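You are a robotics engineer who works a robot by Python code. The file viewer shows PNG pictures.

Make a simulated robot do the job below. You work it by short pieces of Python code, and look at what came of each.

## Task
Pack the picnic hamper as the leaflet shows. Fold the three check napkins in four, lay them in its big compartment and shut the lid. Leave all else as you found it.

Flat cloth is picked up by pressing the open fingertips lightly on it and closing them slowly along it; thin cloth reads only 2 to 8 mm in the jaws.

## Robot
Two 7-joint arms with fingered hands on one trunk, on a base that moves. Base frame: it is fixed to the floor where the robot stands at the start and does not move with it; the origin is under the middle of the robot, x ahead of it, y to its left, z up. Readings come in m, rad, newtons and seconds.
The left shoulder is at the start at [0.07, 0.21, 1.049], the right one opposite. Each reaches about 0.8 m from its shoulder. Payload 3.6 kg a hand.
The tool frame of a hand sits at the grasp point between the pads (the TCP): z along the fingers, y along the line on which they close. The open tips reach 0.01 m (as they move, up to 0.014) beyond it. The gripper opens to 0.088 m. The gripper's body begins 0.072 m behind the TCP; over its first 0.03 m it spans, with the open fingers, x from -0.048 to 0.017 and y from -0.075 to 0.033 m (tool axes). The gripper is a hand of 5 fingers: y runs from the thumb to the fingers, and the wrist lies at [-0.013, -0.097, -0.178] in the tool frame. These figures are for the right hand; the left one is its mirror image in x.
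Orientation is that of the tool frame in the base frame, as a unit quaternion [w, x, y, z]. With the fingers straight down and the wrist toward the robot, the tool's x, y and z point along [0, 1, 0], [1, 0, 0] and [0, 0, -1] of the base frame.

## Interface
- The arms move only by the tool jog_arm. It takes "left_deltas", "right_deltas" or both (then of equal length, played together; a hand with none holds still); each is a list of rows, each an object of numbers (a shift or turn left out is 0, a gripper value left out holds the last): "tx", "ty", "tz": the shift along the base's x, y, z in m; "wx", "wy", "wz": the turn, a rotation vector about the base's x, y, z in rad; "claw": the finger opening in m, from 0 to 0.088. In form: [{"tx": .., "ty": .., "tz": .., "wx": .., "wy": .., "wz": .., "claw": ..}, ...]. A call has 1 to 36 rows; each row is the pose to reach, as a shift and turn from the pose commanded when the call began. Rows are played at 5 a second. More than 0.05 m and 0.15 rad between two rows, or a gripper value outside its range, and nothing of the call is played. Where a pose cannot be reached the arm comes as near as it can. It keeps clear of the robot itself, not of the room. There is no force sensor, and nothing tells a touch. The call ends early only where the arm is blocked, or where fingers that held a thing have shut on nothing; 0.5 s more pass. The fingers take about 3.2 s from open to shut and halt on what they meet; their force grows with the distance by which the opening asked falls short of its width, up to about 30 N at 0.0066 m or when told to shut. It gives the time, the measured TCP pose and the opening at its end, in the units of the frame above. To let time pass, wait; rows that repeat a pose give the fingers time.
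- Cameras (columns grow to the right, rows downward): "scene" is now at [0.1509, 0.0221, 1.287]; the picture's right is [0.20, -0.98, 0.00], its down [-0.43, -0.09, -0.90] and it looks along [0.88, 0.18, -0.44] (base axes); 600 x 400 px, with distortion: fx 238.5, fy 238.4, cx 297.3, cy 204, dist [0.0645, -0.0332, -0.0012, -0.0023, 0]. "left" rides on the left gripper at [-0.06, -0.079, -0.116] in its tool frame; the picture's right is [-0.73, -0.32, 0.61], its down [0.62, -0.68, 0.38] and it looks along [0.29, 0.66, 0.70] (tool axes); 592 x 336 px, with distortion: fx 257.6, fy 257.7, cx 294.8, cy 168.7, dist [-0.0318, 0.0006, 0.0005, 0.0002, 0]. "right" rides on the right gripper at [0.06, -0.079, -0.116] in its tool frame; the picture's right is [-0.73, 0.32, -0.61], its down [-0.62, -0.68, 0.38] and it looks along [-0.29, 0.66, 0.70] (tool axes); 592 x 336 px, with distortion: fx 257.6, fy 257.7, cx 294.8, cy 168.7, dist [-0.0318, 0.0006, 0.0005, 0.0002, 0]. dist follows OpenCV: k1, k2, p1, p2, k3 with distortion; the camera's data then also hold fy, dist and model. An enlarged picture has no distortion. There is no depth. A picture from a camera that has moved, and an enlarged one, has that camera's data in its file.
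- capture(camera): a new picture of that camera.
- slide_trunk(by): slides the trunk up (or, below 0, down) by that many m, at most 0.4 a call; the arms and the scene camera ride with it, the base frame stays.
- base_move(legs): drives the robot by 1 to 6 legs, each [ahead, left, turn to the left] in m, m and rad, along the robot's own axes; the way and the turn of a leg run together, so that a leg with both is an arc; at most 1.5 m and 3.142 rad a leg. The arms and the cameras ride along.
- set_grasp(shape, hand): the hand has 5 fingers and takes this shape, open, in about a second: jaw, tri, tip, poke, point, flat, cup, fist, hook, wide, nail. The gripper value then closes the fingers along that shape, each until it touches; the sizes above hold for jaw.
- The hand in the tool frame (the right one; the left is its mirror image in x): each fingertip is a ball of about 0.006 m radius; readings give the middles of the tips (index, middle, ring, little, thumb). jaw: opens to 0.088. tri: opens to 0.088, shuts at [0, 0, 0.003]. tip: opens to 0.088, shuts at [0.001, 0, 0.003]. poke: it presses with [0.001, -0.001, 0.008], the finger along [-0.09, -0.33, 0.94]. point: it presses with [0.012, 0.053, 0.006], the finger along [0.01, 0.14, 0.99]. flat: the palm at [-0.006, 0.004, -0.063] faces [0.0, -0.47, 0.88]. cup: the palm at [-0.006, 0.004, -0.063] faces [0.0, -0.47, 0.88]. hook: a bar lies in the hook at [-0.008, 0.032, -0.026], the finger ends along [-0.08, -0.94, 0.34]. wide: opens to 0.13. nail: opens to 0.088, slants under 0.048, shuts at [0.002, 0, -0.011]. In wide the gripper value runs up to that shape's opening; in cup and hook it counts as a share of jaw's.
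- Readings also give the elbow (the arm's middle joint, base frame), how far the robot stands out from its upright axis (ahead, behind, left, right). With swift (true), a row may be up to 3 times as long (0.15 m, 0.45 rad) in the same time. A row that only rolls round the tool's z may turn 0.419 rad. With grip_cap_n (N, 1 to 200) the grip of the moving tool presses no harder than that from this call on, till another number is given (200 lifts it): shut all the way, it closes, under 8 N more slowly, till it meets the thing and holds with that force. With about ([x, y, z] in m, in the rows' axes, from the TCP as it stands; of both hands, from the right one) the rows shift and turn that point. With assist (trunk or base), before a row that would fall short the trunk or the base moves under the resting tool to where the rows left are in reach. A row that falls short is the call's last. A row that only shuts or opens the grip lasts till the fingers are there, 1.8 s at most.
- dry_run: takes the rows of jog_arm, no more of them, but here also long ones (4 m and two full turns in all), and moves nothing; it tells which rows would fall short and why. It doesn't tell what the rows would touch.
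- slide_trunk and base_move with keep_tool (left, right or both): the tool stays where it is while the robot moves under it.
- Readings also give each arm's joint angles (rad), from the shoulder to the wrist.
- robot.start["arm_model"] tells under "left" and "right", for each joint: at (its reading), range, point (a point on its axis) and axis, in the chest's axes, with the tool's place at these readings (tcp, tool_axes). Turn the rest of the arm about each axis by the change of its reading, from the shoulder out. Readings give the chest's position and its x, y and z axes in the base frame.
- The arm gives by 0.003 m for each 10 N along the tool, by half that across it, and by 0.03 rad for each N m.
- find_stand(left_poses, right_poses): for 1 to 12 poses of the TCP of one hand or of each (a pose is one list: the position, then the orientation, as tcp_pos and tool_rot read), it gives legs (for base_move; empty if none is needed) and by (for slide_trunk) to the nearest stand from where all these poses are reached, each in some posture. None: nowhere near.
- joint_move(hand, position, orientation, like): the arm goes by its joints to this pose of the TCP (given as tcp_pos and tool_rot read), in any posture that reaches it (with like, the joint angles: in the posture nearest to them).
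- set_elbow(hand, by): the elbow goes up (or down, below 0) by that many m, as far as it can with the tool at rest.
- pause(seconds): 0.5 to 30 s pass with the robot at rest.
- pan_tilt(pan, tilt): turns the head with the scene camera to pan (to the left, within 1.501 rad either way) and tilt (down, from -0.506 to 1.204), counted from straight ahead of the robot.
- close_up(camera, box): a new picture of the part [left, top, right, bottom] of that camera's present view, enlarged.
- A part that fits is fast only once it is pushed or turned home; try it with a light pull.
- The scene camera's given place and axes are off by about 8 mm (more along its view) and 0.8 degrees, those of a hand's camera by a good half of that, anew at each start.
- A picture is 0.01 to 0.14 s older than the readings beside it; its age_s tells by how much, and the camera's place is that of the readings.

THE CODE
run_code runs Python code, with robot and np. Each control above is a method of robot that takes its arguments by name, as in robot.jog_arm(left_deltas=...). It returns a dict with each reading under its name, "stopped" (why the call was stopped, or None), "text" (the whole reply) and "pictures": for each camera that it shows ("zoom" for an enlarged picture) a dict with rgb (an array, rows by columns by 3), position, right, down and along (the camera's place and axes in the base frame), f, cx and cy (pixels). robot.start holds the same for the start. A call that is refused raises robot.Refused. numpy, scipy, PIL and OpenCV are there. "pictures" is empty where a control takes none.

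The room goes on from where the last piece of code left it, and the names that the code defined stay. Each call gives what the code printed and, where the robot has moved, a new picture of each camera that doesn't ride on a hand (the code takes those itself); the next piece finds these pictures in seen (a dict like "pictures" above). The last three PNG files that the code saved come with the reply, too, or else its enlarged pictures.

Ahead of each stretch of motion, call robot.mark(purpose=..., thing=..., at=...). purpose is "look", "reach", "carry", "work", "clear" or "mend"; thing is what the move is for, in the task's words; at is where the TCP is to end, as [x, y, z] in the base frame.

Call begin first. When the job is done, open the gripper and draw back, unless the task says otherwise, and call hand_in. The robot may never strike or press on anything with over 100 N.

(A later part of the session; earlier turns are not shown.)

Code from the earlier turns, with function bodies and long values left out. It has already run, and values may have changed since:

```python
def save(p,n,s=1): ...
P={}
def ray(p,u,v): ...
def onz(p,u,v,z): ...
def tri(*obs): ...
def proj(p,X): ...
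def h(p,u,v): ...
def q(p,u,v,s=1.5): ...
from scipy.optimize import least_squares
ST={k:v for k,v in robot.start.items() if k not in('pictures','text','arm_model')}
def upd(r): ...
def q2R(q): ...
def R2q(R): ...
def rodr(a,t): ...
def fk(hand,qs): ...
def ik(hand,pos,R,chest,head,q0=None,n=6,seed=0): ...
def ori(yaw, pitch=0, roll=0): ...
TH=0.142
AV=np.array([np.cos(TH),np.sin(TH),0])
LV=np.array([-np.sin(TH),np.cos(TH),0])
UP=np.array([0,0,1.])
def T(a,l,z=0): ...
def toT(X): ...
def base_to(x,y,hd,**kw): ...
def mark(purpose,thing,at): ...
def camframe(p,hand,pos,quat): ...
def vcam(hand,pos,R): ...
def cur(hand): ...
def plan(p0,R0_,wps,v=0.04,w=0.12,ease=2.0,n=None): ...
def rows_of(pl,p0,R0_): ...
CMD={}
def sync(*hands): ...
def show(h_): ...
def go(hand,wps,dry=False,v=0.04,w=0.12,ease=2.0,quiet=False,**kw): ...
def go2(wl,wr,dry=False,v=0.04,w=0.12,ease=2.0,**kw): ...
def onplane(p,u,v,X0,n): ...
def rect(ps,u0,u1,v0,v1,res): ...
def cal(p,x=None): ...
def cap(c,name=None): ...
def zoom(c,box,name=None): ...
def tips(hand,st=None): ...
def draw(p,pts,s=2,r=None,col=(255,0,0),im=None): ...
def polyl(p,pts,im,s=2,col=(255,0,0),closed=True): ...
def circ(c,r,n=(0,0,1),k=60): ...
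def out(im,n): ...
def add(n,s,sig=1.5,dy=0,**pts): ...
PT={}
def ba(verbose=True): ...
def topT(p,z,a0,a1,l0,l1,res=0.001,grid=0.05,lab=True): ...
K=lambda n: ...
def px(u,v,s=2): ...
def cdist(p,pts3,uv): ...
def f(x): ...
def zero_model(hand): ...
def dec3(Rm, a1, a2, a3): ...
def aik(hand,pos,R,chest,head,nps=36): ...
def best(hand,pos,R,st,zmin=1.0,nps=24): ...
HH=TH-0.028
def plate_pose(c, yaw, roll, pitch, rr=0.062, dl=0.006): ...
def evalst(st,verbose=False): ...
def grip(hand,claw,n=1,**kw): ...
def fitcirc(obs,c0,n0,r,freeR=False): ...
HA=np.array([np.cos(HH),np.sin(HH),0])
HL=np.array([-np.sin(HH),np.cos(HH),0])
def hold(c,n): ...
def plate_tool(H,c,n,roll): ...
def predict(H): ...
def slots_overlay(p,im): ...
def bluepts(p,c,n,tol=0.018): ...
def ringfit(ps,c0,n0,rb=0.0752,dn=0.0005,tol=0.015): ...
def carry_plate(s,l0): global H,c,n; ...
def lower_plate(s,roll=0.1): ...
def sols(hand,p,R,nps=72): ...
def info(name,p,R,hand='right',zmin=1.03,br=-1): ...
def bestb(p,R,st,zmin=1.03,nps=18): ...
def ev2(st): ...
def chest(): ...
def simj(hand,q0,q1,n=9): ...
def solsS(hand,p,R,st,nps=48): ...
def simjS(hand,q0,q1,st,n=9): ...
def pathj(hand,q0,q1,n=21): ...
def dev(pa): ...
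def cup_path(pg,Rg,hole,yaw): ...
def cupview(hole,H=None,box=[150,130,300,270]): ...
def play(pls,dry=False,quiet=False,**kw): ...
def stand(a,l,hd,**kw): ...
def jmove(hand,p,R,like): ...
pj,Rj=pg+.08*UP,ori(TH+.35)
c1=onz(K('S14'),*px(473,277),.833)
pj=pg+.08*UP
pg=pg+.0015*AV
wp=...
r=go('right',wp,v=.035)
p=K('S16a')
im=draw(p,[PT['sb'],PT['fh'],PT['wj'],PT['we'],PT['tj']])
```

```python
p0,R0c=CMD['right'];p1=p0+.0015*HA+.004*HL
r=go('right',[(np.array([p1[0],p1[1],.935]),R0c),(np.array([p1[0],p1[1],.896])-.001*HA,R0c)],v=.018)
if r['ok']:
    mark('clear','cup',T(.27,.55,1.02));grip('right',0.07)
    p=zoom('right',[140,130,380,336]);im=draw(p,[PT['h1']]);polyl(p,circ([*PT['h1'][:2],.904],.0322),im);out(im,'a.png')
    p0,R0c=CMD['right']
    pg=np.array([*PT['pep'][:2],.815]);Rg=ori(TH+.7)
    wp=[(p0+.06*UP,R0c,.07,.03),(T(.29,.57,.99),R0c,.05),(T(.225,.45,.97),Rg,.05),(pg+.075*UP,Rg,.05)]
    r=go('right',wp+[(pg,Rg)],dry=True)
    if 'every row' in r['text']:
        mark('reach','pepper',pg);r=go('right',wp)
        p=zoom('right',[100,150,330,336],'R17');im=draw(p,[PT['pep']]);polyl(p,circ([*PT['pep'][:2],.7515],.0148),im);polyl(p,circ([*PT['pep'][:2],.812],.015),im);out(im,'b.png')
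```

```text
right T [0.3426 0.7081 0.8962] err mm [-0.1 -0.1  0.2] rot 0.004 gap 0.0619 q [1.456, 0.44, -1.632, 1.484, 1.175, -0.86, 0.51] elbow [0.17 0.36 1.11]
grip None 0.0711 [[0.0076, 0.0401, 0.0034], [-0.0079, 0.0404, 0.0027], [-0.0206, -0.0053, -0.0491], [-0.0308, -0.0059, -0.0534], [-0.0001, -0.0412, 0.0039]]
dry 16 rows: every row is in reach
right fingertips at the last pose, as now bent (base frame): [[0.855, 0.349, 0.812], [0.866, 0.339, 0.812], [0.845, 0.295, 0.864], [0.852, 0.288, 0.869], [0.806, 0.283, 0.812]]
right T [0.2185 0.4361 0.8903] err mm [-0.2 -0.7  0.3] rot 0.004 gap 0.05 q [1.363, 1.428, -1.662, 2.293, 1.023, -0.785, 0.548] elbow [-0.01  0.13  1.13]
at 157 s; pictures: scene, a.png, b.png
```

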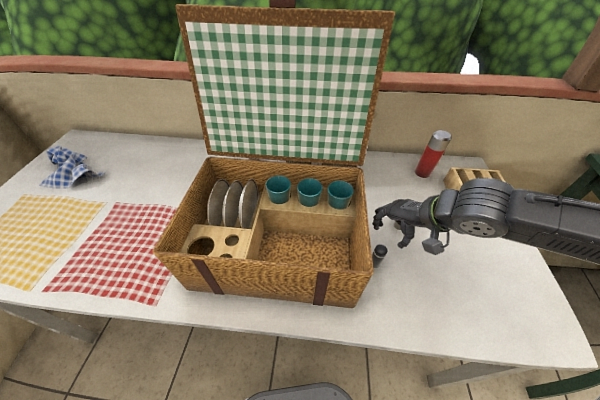

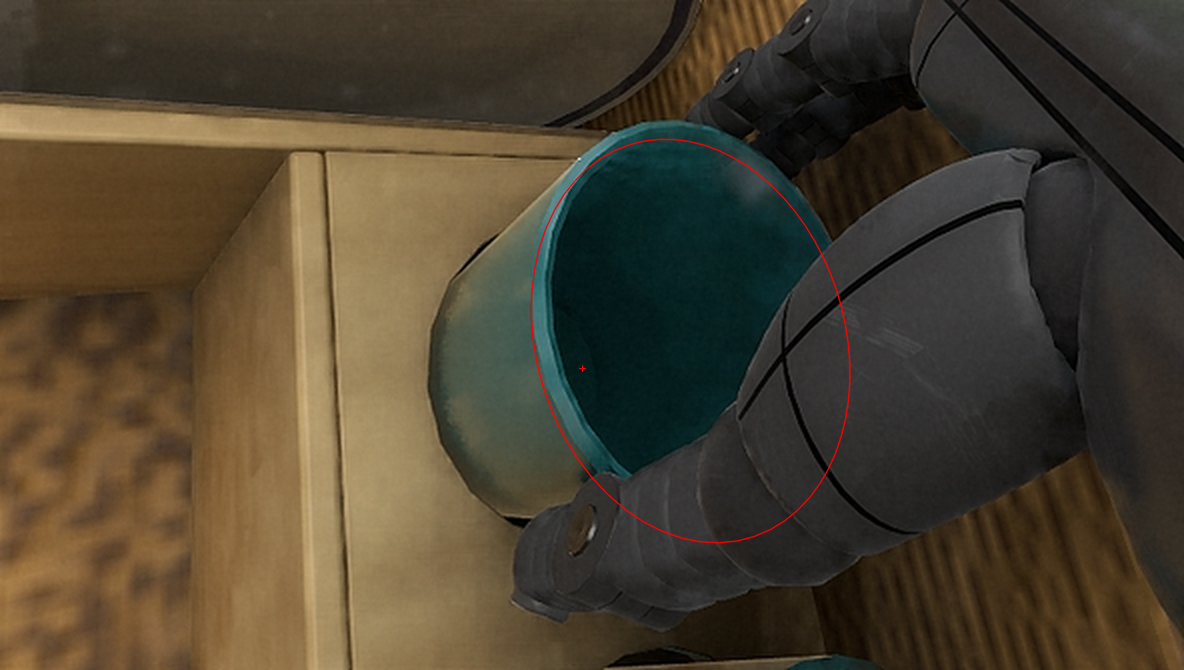

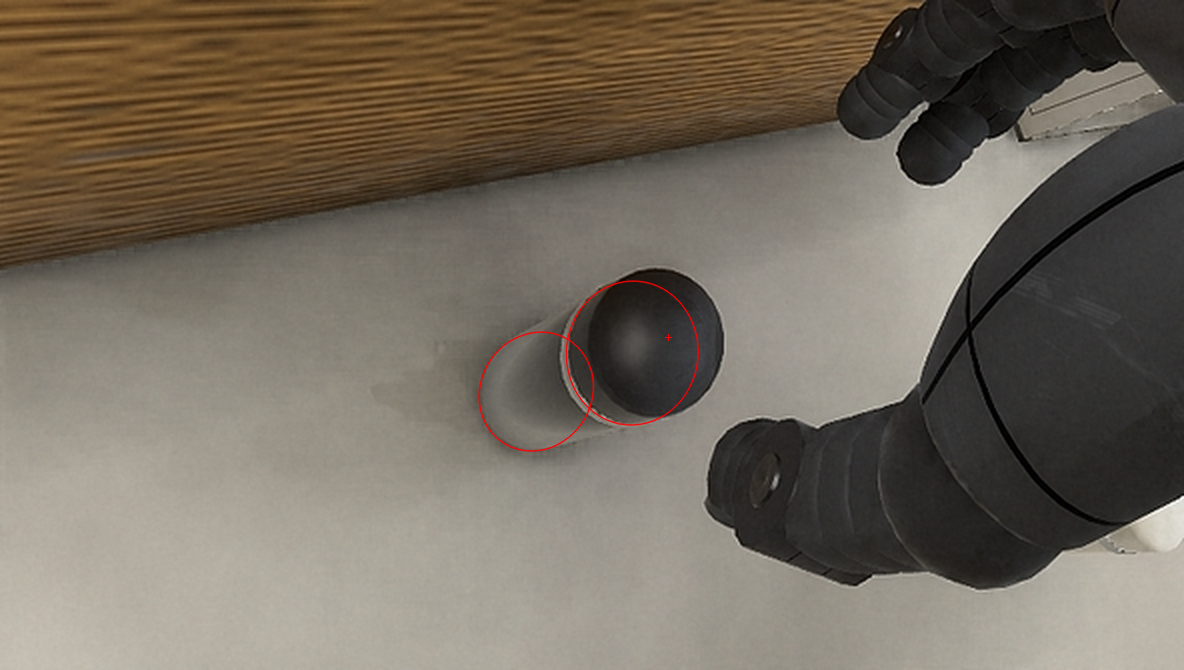

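```python
r=go('right',[(pg,Rg,.046)],v=.025)
if r['ok']:
    grip('right',0.018,grip_cap_n=10)
    save(zoom('right',[150,110,380,336]),'c.png',2)
    if .02<ST['right_finger_gap']<.033:
        Rp=ori(HH+1.4);top=np.array([*PT['sb'][:2],0])
        wp=[(pg+.10*UP-.005*LV,Rg),(T(.22,.45,1.015),ori(TH+.85)),(T(.21,.6,1.03),ori(HH+1.15)),(top+1.0*UP,Rp),(top+.945*UP,Rp)]
        r=go('right',wp+[(top+.885*UP,Rp)],dry=True)
        if 'every row' in r['text']:
            mark('carry','pepper',top+.885*UP);r=go('right',wp,v=.04)
def shview(hole,hr,rad=.015,L=.0635,box=[170,150,300,280],rb=[150,110,380,336]):
    pt,Rt=cur('right');n=Rt.apply([0,0,-1])
    for p,fn in((zoom('right',rb,'Rc'),'a.png'),(zoom('scene',box,'Sc'),'b.png')):
        im=draw(p,[pt]);polyl(p,circ(pt-n*.003,rad,n),im);polyl(p,circ(pt-n*L,rad,n),im);polyl(p,circ(hole,hr),im,col=(0,255,0));out(im,fn)
shview(PT['sb'],.0163)
```

```text
right T [0.2185 0.4364 0.8153] err mm [-0.3 -0.4  0.3] rot 0.004 gap 0.0456 q [1.264, 1.342, -1.81, 2.182, 0.745, -0.621, 0.709] elbow [0.01 0.14 1.11]
grip None 0.0241 [[0.008, 0.0178, 0.0035], [-0.0083, 0.0171, 0.0037], [-0.021, -0.0059, -0.051], [-0.0293, -0.0076, -0.0553], [-0.0001, -0.0193, 0.0023]]
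dry 19 rows: every row is in reach
right fingertips at the last pose, as now bent (base frame): [[0.75, 0.684, 0.882], [0.765, 0.682, 0.882], [0.777, 0.659, 0.936], [0.786, 0.657, 0.941], [0.755, 0.647, 0.883]]
right T [0.1918 0.7975 0.9446] err mm [-1.1  0.7 -0.4] rot 0.007 gap 0.0241 q [1.546, 0.288, -1.625, 1.724, 1.339, -0.895, 0.344] elbow [0.17 0.41 1.14]
at 165 s; pictures: scene, c.png, a.png, b.png
```

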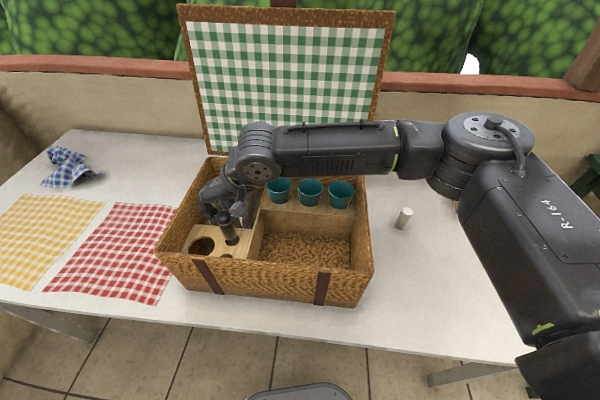

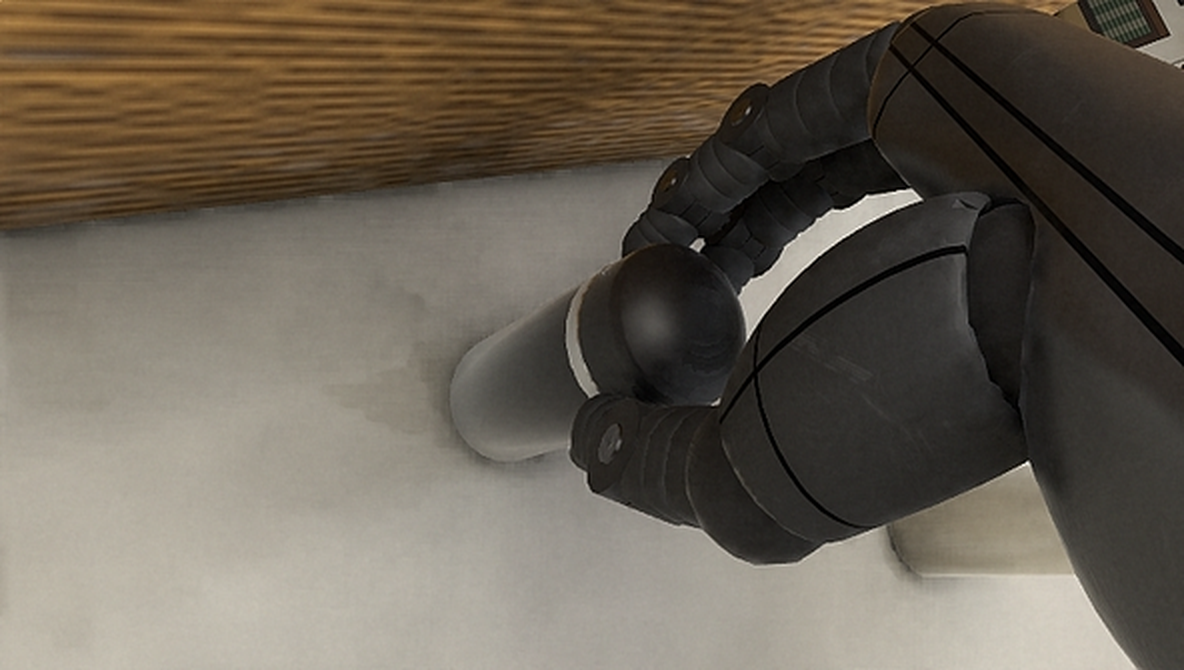

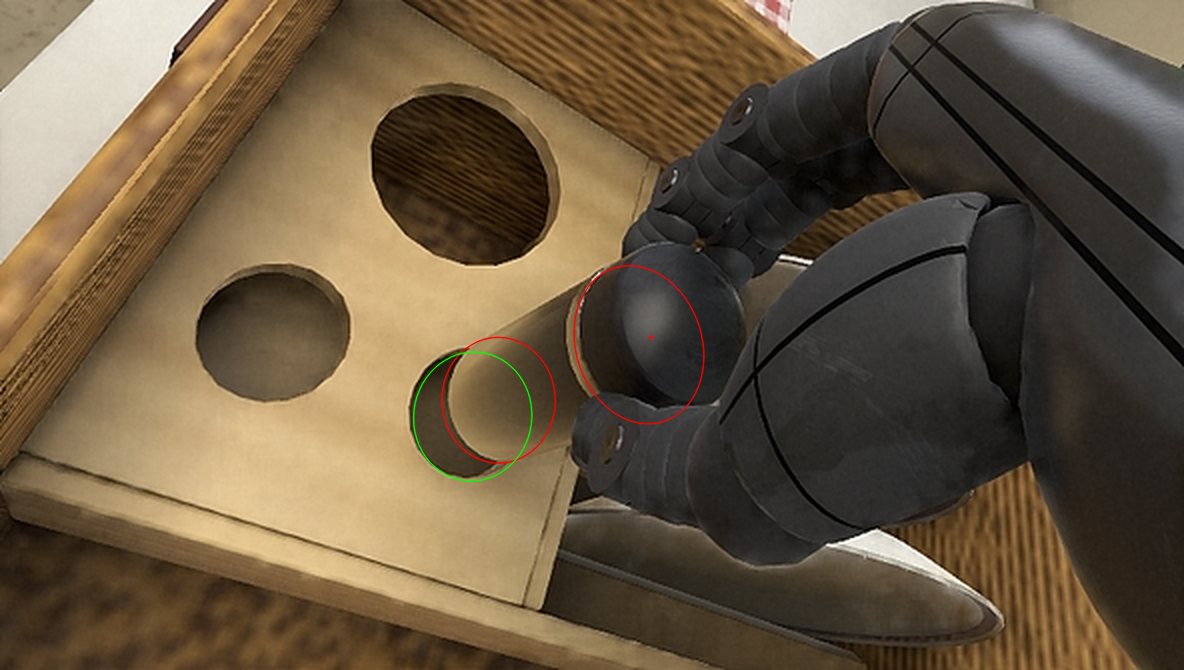

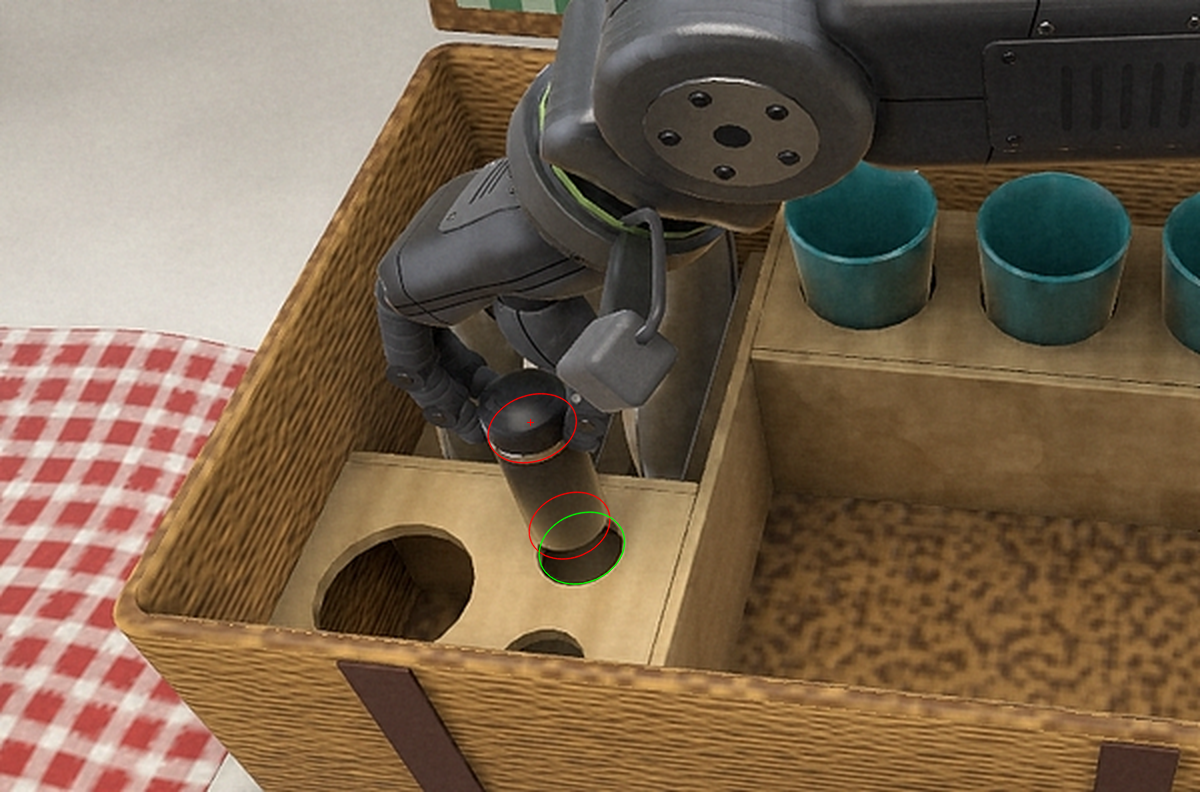

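```python
def rel(hand,d,v=.012,claw=None,**kw):
    p0,R0c=CMD[hand];return go(hand,[(p0+np.array(d),R0c,claw)],v=v,**kw)
r=rel('right',-.028*UP-.0005*HA-.0003*HL,v=.008)
shview(PT['sb'],.0163)
```

```text
right T [0.1919 0.7965 0.9171] err mm [-0.3  0.   0.1] rot 0.007 gap 0.0241 q [1.496, 0.286, -1.653, 1.714, 1.281, -0.86, 0.349] elbow [0.17 0.41 1.12]
at 166 s; pictures: scene, a.png, b.png
```

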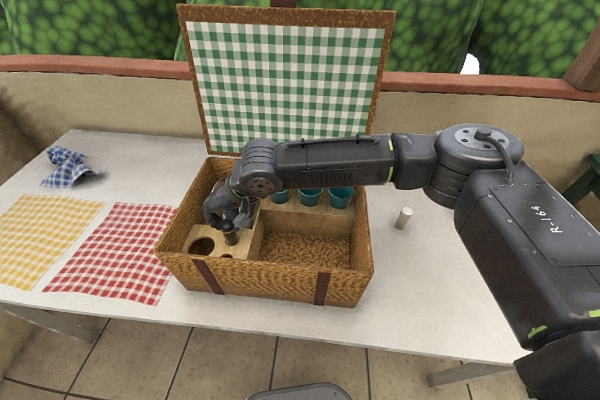

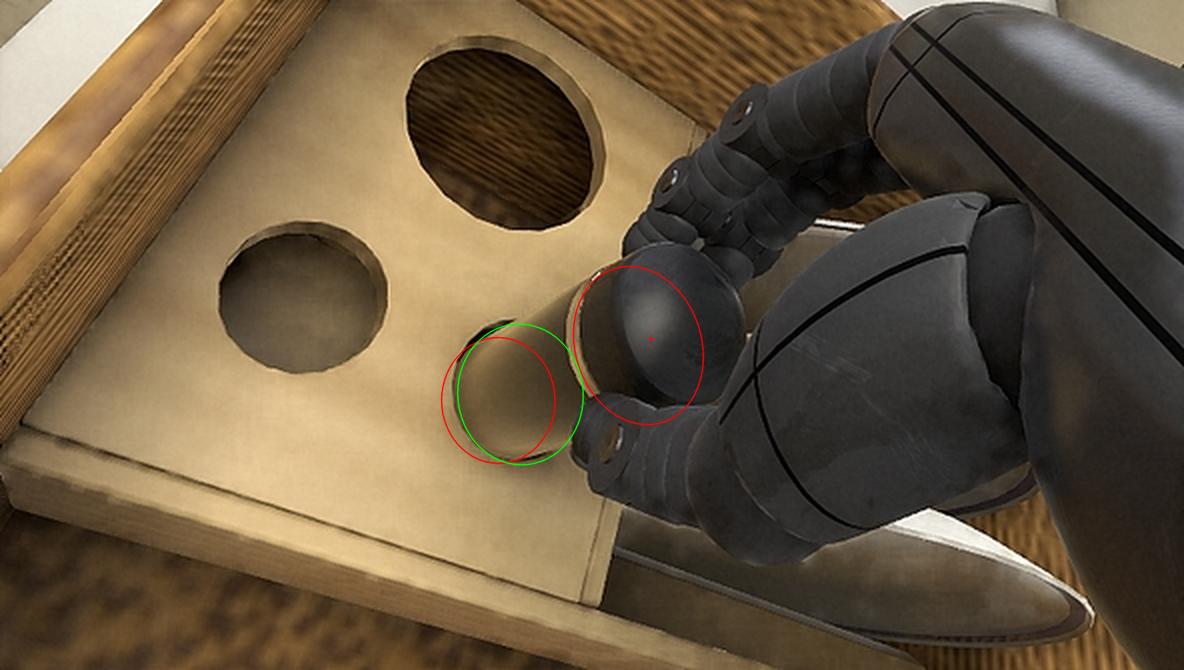

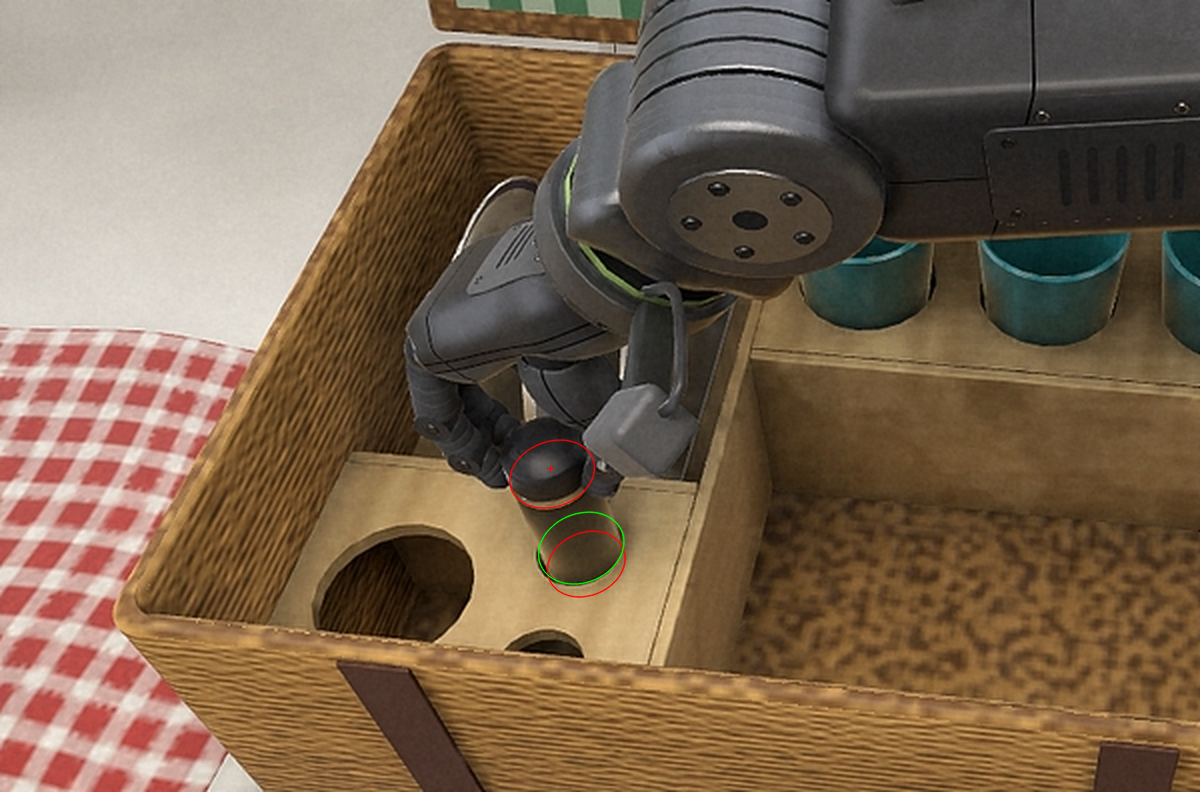

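```python
pH=K('Rc');P['Rholes']=P['Rc']
def fithole(p,pts,z,r0):
    X=np.array([onz(p,*px(*u),z) for u in pts])
    s=least_squares(lambda x:np.linalg.norm(X[:,:2]-x[:2],axis=1)-x[2],[*X[:,:2].mean(0),r0]);c=np.array([*s.x[:2],z]);print('hole',toT(c),'r',s.x[2].round(4),'res',np.abs(s.fun).max().round(4));return c
SF=fithole(pH,[(218,290),(232,252),(265,228),(310,221),(355,236),(383,268),(388,305),(372,345),(340,367),(297,374),(255,361),(227,330)],.862,.016)
FH=fithole(pH,[(406,100),(413,64),(441,43),(483,35),(530,46),(572,76),(599,120),(606,165),(592,203),(560,225),(516,229),(470,213),(432,180),(411,140)],.862,.029)
r=rel('right',-.028*UP,v=.01)
save(zoom('right',[150,110,380,336]),'a.png',2)
if r['ok']:
    mark('clear','pepper',CMD['right'][0]+.08*UP);grip('right',0.038)
    save(zoom('right',[150,110,380,336]),'b.png',2)
```

```text
hole [0.1401 0.799  0.862 ] r 0.0167 res 0.0003
hole [0.1677 0.8637 0.862 ] r 0.0301 res 0.001
right T [0.1919 0.7967 0.8897] err mm [-0.4  0.2  0.7] rot 0.007 gap 0.0241 q [1.443, 0.279, -1.677, 1.693, 1.227, -0.826, 0.349] elbow [0.17 0.41 1.11]
grip None 0.0384 [[0.0078, 0.0248, 0.0034], [-0.0073, 0.0243, 0.0037], [-0.0212, -0.0062, -0.0468], [-0.0313, -0.0069, -0.0537], [0.0003, -0.0255, 0.0021]]
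at 169 s; pictures: scene, a.png, b.png
```

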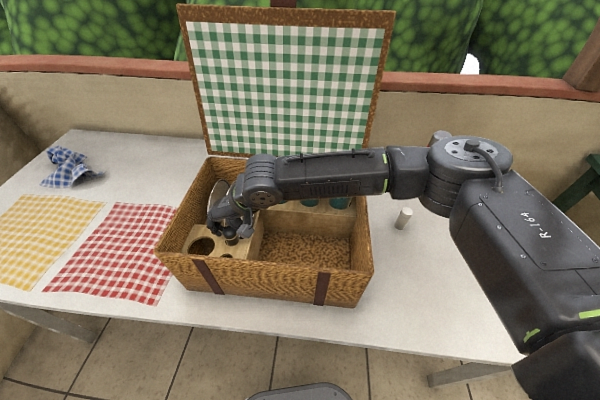

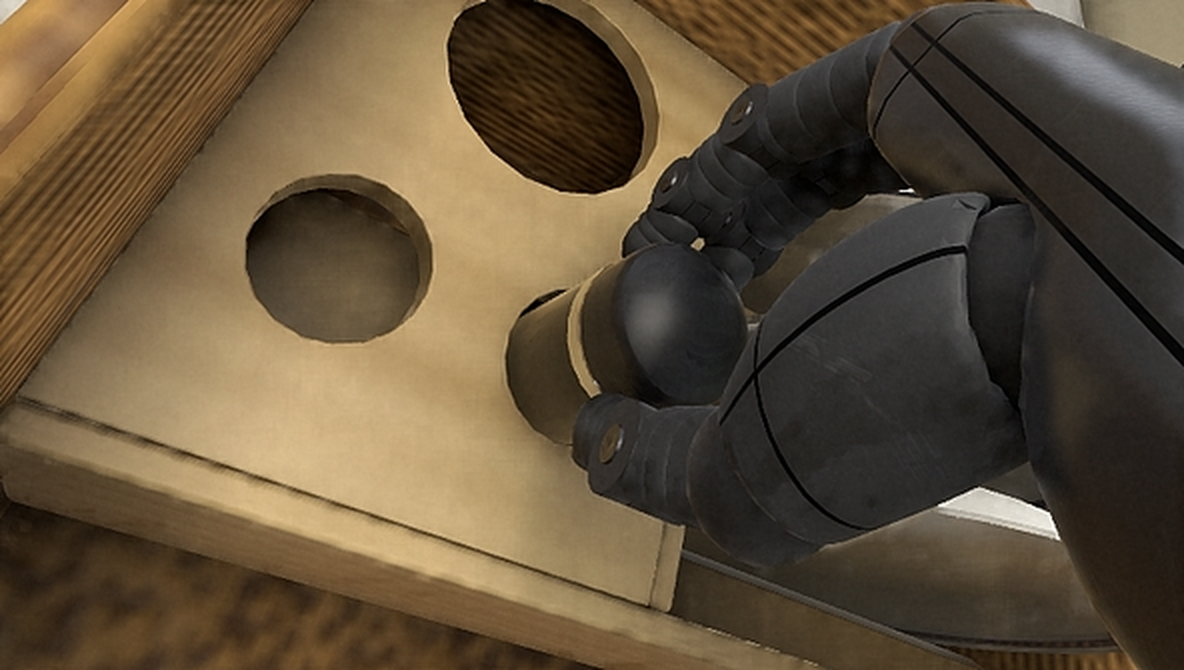

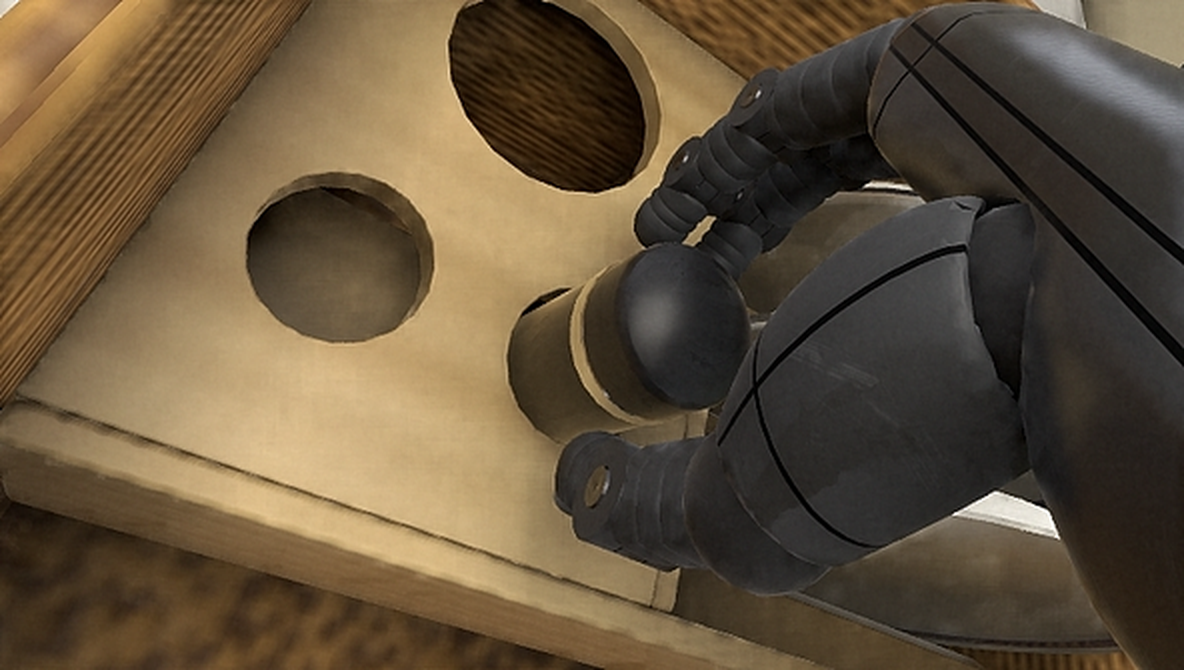

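```python
p0,R0c=CMD['right']
pg=np.array([*PT['salt'][:2],.815])-.001*LV;Rg=ori(TH+.7)
wp=[(p0+.07*UP,R0c,.038,.03),(T(.23,.66,.99),ori(HH+1.15),.046),(T(.30,.42,.975),Rg,.046),(pg+.06*UP,Rg,.046)]
r=go('right',wp+[(pg,Rg)],dry=True)
if 'every row' in r['text']:
    mark('reach','salt',pg);r=go('right',wp)
    p=zoom('right',[100,150,330,336],'R18');im=draw(p,[pg]);polyl(p,circ([*pg[:2],.752],.0145),im);polyl(p,circ([*pg[:2],.812],.015),im);polyl(p,circ([*pg[:2],.823],.015),im);out(im,'b.png')
```

```text
dry 20 rows: every row is in reach
right fingertips at the last pose, as now bent (base frame): [[0.985, 0.268, 0.812], [0.996, 0.258, 0.812], [0.986, 0.225, 0.862], [0.993, 0.218, 0.868], [0.957, 0.224, 0.813]]
right T [0.3479 0.3479 0.875 ] err mm [-0.5 -0.4  0. ] rot 0.002 gap 0.0449 q [1.422, 1.295, -1.689, 1.672, 1.613, -0.675, -0.18] elbow [0.03 0.14 1.13]
at 174 s; pictures: scene, b.png
```

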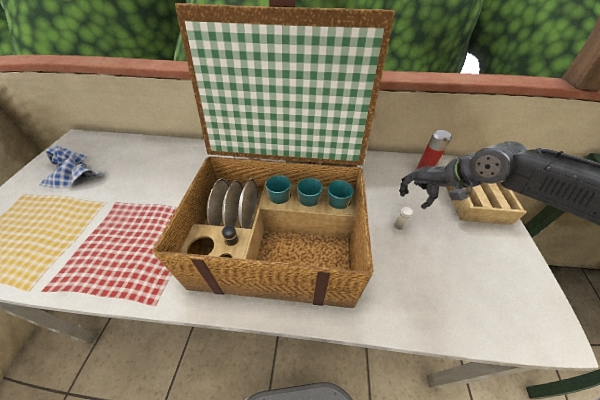

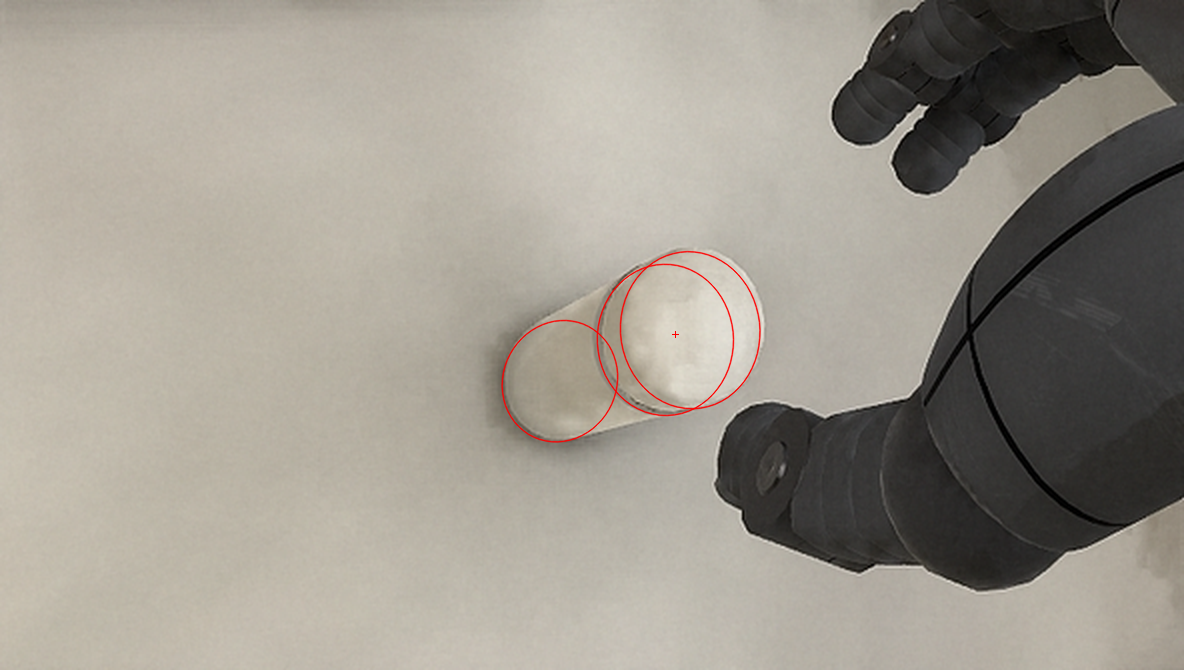

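```python
pg=pg+.0007*AV+.0005*LV
r=go('right',[(pg,Rg,.046)],v=.025)
if r['ok']:
    grip('right',0.018,grip_cap_n=10)
    save(zoom('right',[150,110,380,336]),'c.png',2)
    if .02<ST['right_finger_gap']<.033:
        Rp=ori(HH+1.48);top=np.array([*SF[:2],0])+.0005*HA-.0003*HL
        wp=[(pg+.09*UP,Rg),(T(.29,.40,1.01),ori(TH+.85)),(T(.19,.6,1.03),ori(HH+1.2)),(top+1.005*UP,Rp),(top+.94*UP,Rp)]
        r=go('right',wp+[(top+.885*UP,Rp)],dry=True)
        if 'every row' in r['text']:
            mark('carry','salt',top+.89*UP);r=go('right',wp,v=.04)
shview(SF,.0165,rad=.0145,L=.062)
```

```text
right T [0.3484 0.3488 0.8155] err mm [-0.9 -0.   0.5] rot 0.002 gap 0.0449 q [1.297, 1.234, -1.712, 1.588, 1.609, -0.534, -0.22] elbow [0.04 0.15 1.11]
grip None 0.0258 [[0.0078, 0.0181, 0.0029], [-0.0075, 0.0193, 0.0026], [-0.0217, -0.0064, -0.0517], [-0.0296, -0.0067, -0.0569], [-0.0001, -0.0187, 0.0019]]
dry 22 rows: every row is in reach
right fingertips at the last pose, as now bent (base frame): [[0.696, 0.678, 0.882], [0.711, 0.68, 0.882], [0.726, 0.655, 0.937], [0.735, 0.655, 0.942], [0.705, 0.642, 0.883]]
right T [0.1403 0.7991 0.9399] err mm [-0.4  0.3 -0.1] rot 0.007 gap 0.0262 q [1.569, 0.276, -1.669, 1.864, 1.279, -0.873, 0.449] elbow [0.17 0.41 1.15]
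at 183 s; pictures: scene, c.png, a.png, b.png
```

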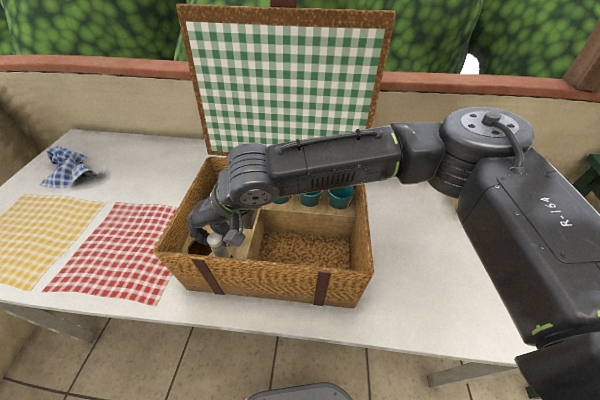

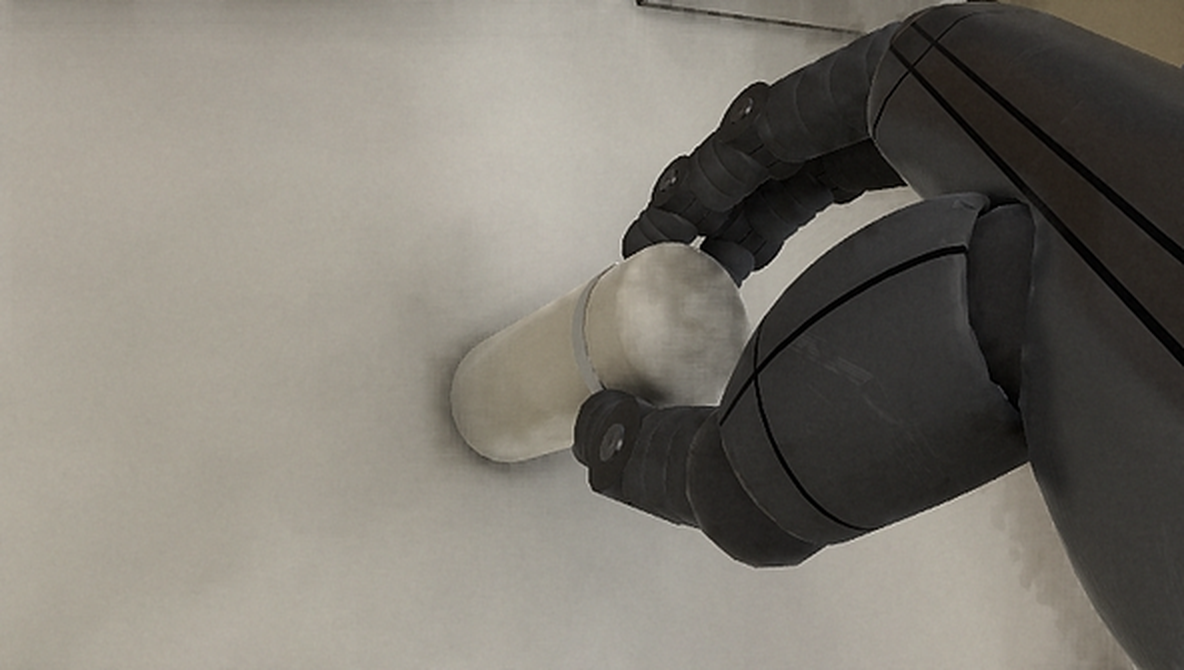

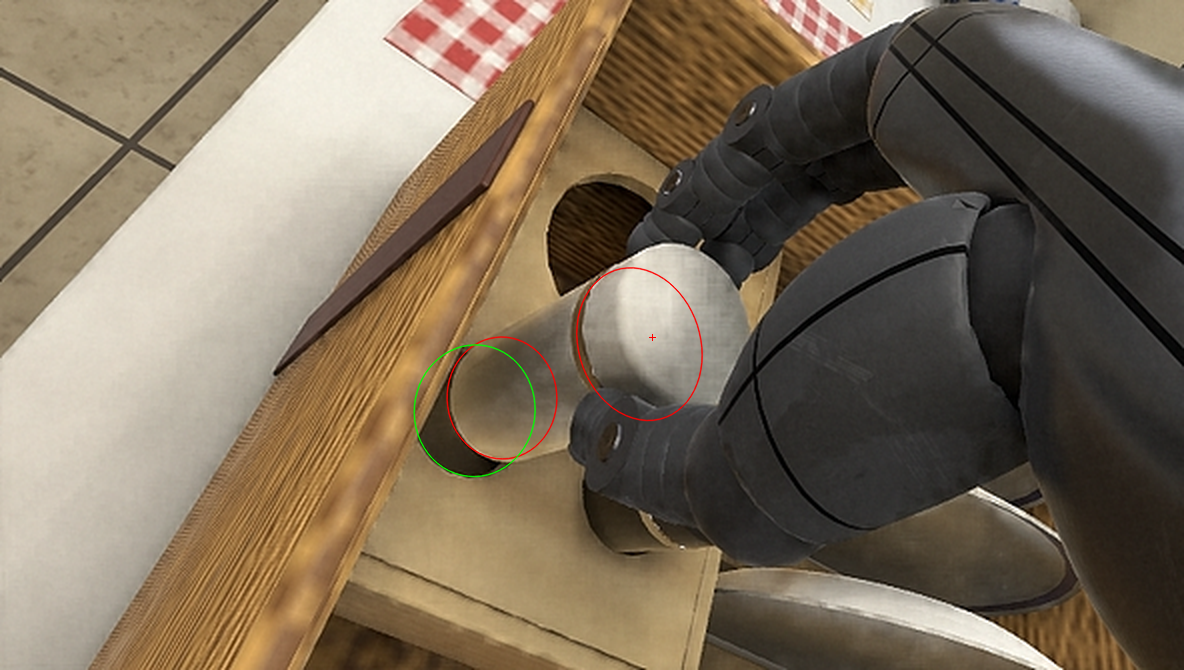

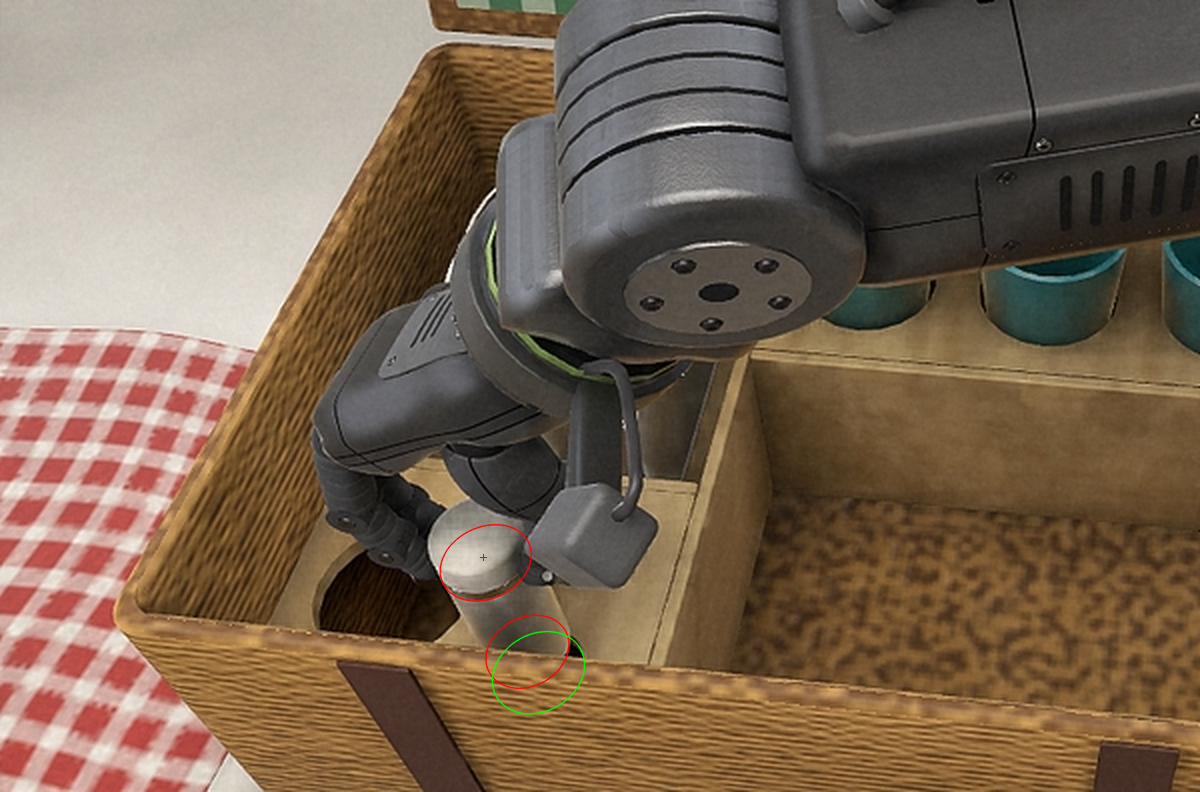

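```python
r=rel('right',-.024*UP,v=.008)
shview(SF,.0165,rad=.0145,L=.062)
```

```text
right T [0.1402 0.7986 0.9166] err mm [-0.4 -0.2  0.6] rot 0.007 gap 0.0262 q [1.525, 0.272, -1.696, 1.854, 1.222, -0.848, 0.456] elbow [0.17 0.41 1.13]
at 184 s; pictures: scene, a.png, b.png
```

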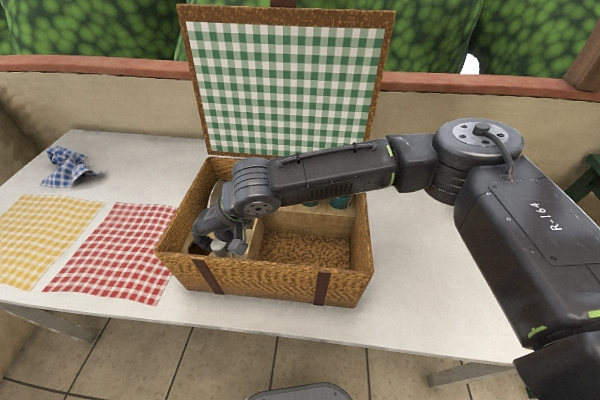

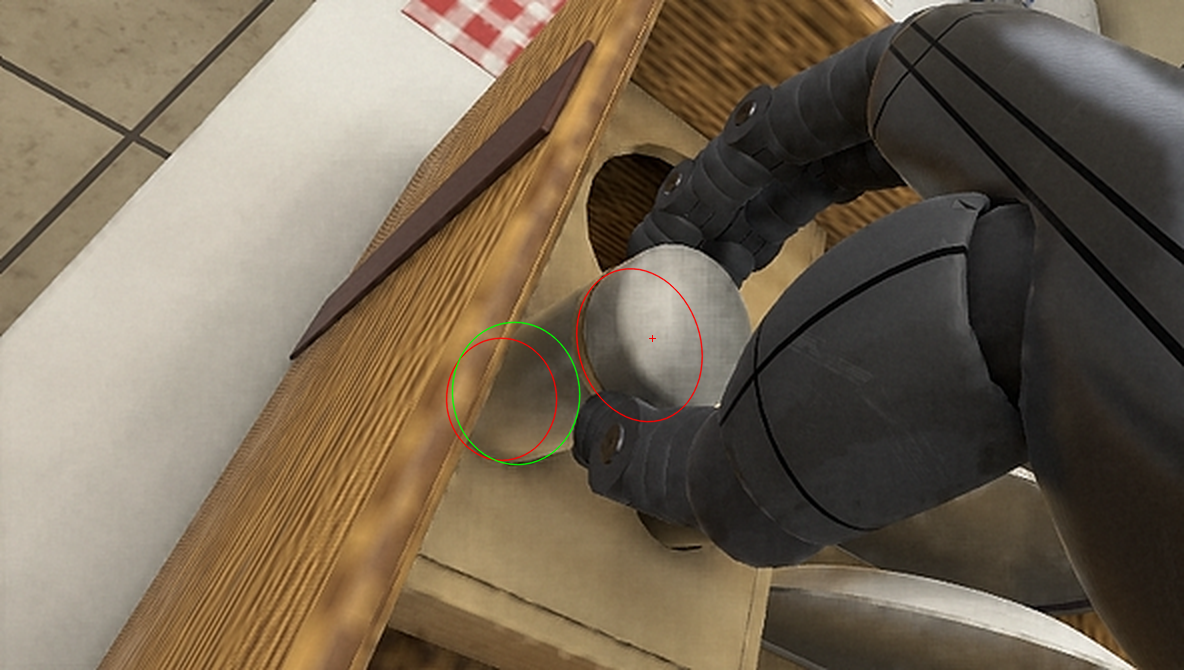

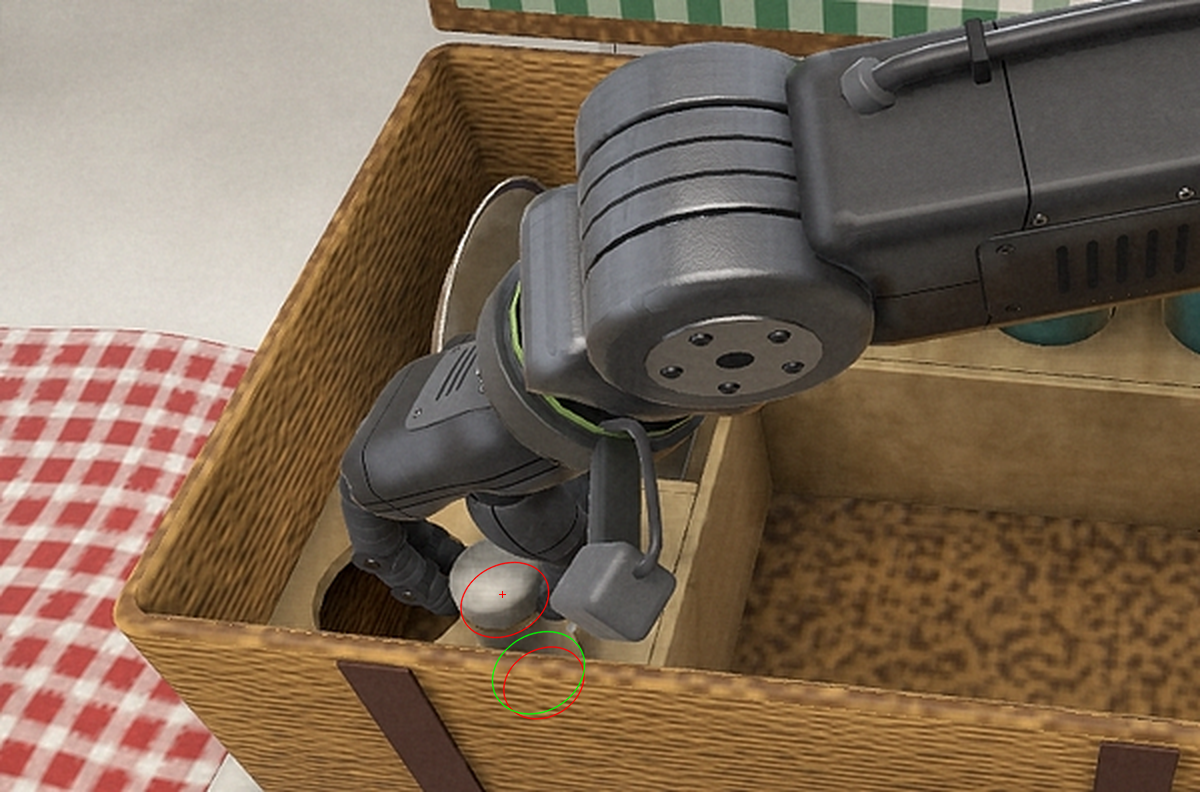

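```python
r=rel('right',-.025*UP+.0005*HA,v=.01)
save(zoom('right',[150,110,380,336]),'a.png',2)
if r['ok']:
    mark('clear','salt',CMD['right'][0]+.1*UP);grip('right',0.038)
    p0,R0c=CMD['right']
    r=go('right',[(p0+.07*UP+.003*HA,R0c,.038,.03),(T(.2,.64,1.0),ori(HH+1.1),.07),(T(.30,.36,1.02),ori(TH+.45),.075)])
    save(zoom('scene',[170,190,290,280]),'b.png',2)
for st in[(-.2,.48,.45,1.15),(-.2,.5,.45,1.15),(-.2,.52,.4,1.15),(-.2,.46,.55,1.15),(-.19,.5,.5,1.15)]:
    o=[]
    for p_,R_ in((PT['fl']-.018*UP,ori(TH+.1)),(PT['fl']+.05*UP,ori(TH+.1)),(np.array([*FH[:2],.91]),ori(HH+.85)),(np.array([*FH[:2],1.10]),ori(HH+.85))):
        x=[s for s in solsS('right',p_,R_,st) if s[1][5]<0 and abs(s[1][2]+1.6)<.5];o.append((round(float(x[0][0]),2),x[0][1].round(2).tolist()) if x else None)
    print(st,o)
```

```text
right T [0.1406 0.7989 0.8917] err mm [-0.6  0.2  0.7] rot 0.007 gap 0.0262 q [1.475, 0.267, -1.723, 1.833, 1.166, -0.82, 0.459] elbow [0.17 0.41 1.12]
grip None 0.0381 [[0.0063, 0.0234, 0.0038], [-0.0066, 0.0255, 0.0031], [-0.0211, -0.0065, -0.0489], [-0.0308, -0.0057, -0.0549], [0.0006, -0.0264, 0.0017]]
right T [0.2997 0.3599 1.0203] err mm [-0.3 -0.1  0.3] rot 0.005 gap 0.0741 q [1.689, 1.445, -1.538, 2.023, 1.428, -1.086, 0.374] elbow [-0.01  0.12  1.16]
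(-0.2, 0.48, 0.45, 1.15) [(0.69, [1.48, 1.08, -1.74, 0.86, 1.59, -0.72, 0.18]), (0.57, [1.7, 1.1, -1.85, 0.91, 1.6, -0.84, 0.19]), (0.27, [1.61, -0.13, -1.82, 1.4, 1.0, -1.13, 1.37]), (0.26, [2.12, -0.14, -1.81, 1.32, 1.6, -1.11, 1.16])]
(-0.2, 0.5, 0.45, 1.15) [(0.71, [1.5, 1.09, -1.79, 0.81, 1.68, -0.71, 0.09]), (0.59, [1.73, 1.11, -1.91, 0.87, 1.68, -0.83, 0.11]), (0.3, [1.72, -0.1, -1.93, 1.51, 1.06, -1.05, 1.48]), (0.32, [2.17, -0.09, -1.84, 1.43, 1.61, -1.08, 1.21])]
(-0.2, 0.52, 0.4, 1.15) [(0.64, [1.49, 0.99, -1.78, 0.68, 1.78, -0.72, -0.04]), (0.58, [1.69, 1.02, -1.88, 0.74, 1.76, -0.83, 0.0]), (0.3, [1.72, -0.11, -1.92, 1.55, 1.04, -1.05, 1.49]), (0.32, [2.18, -0.08, -1.83, 1.48, 1.61, -1.07, 1.21])]
(-0.2, 0.46, 0.55, 1.15) [(0.71, [1.54, 1.24, -1.83, 1.01, 1.53, -0.7, 0.3]), (0.53, [1.86, 1.26, -2.03, 1.05, 1.57, -0.82, 0.29]), (0.3, [1.71, -0.1, -1.94, 1.41, 1.09, -1.05, 1.47]), (0.3, [2.14, -0.09, -1.87, 1.33, 1.61, -1.11, 1.2])]
(-0.19, 0.5, 0.5, 1.15) [(0.72, [1.55, 1.23, -1.85, 0.96, 1.63, -0.69, 0.18]), (0.54, [1.67, 1.26, -1.75, 1.01, 1.53, -0.87, 0.18]), (0.34, [1.74, -0.06, -1.95, 1.58, 1.05, -1.07, 1.56]), (0.33, [2.28, -0.07, -1.96, 1.5, 1.71, -0.99, 1.26])]
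at 192 s; pictures: scene, a.png, b.png
```

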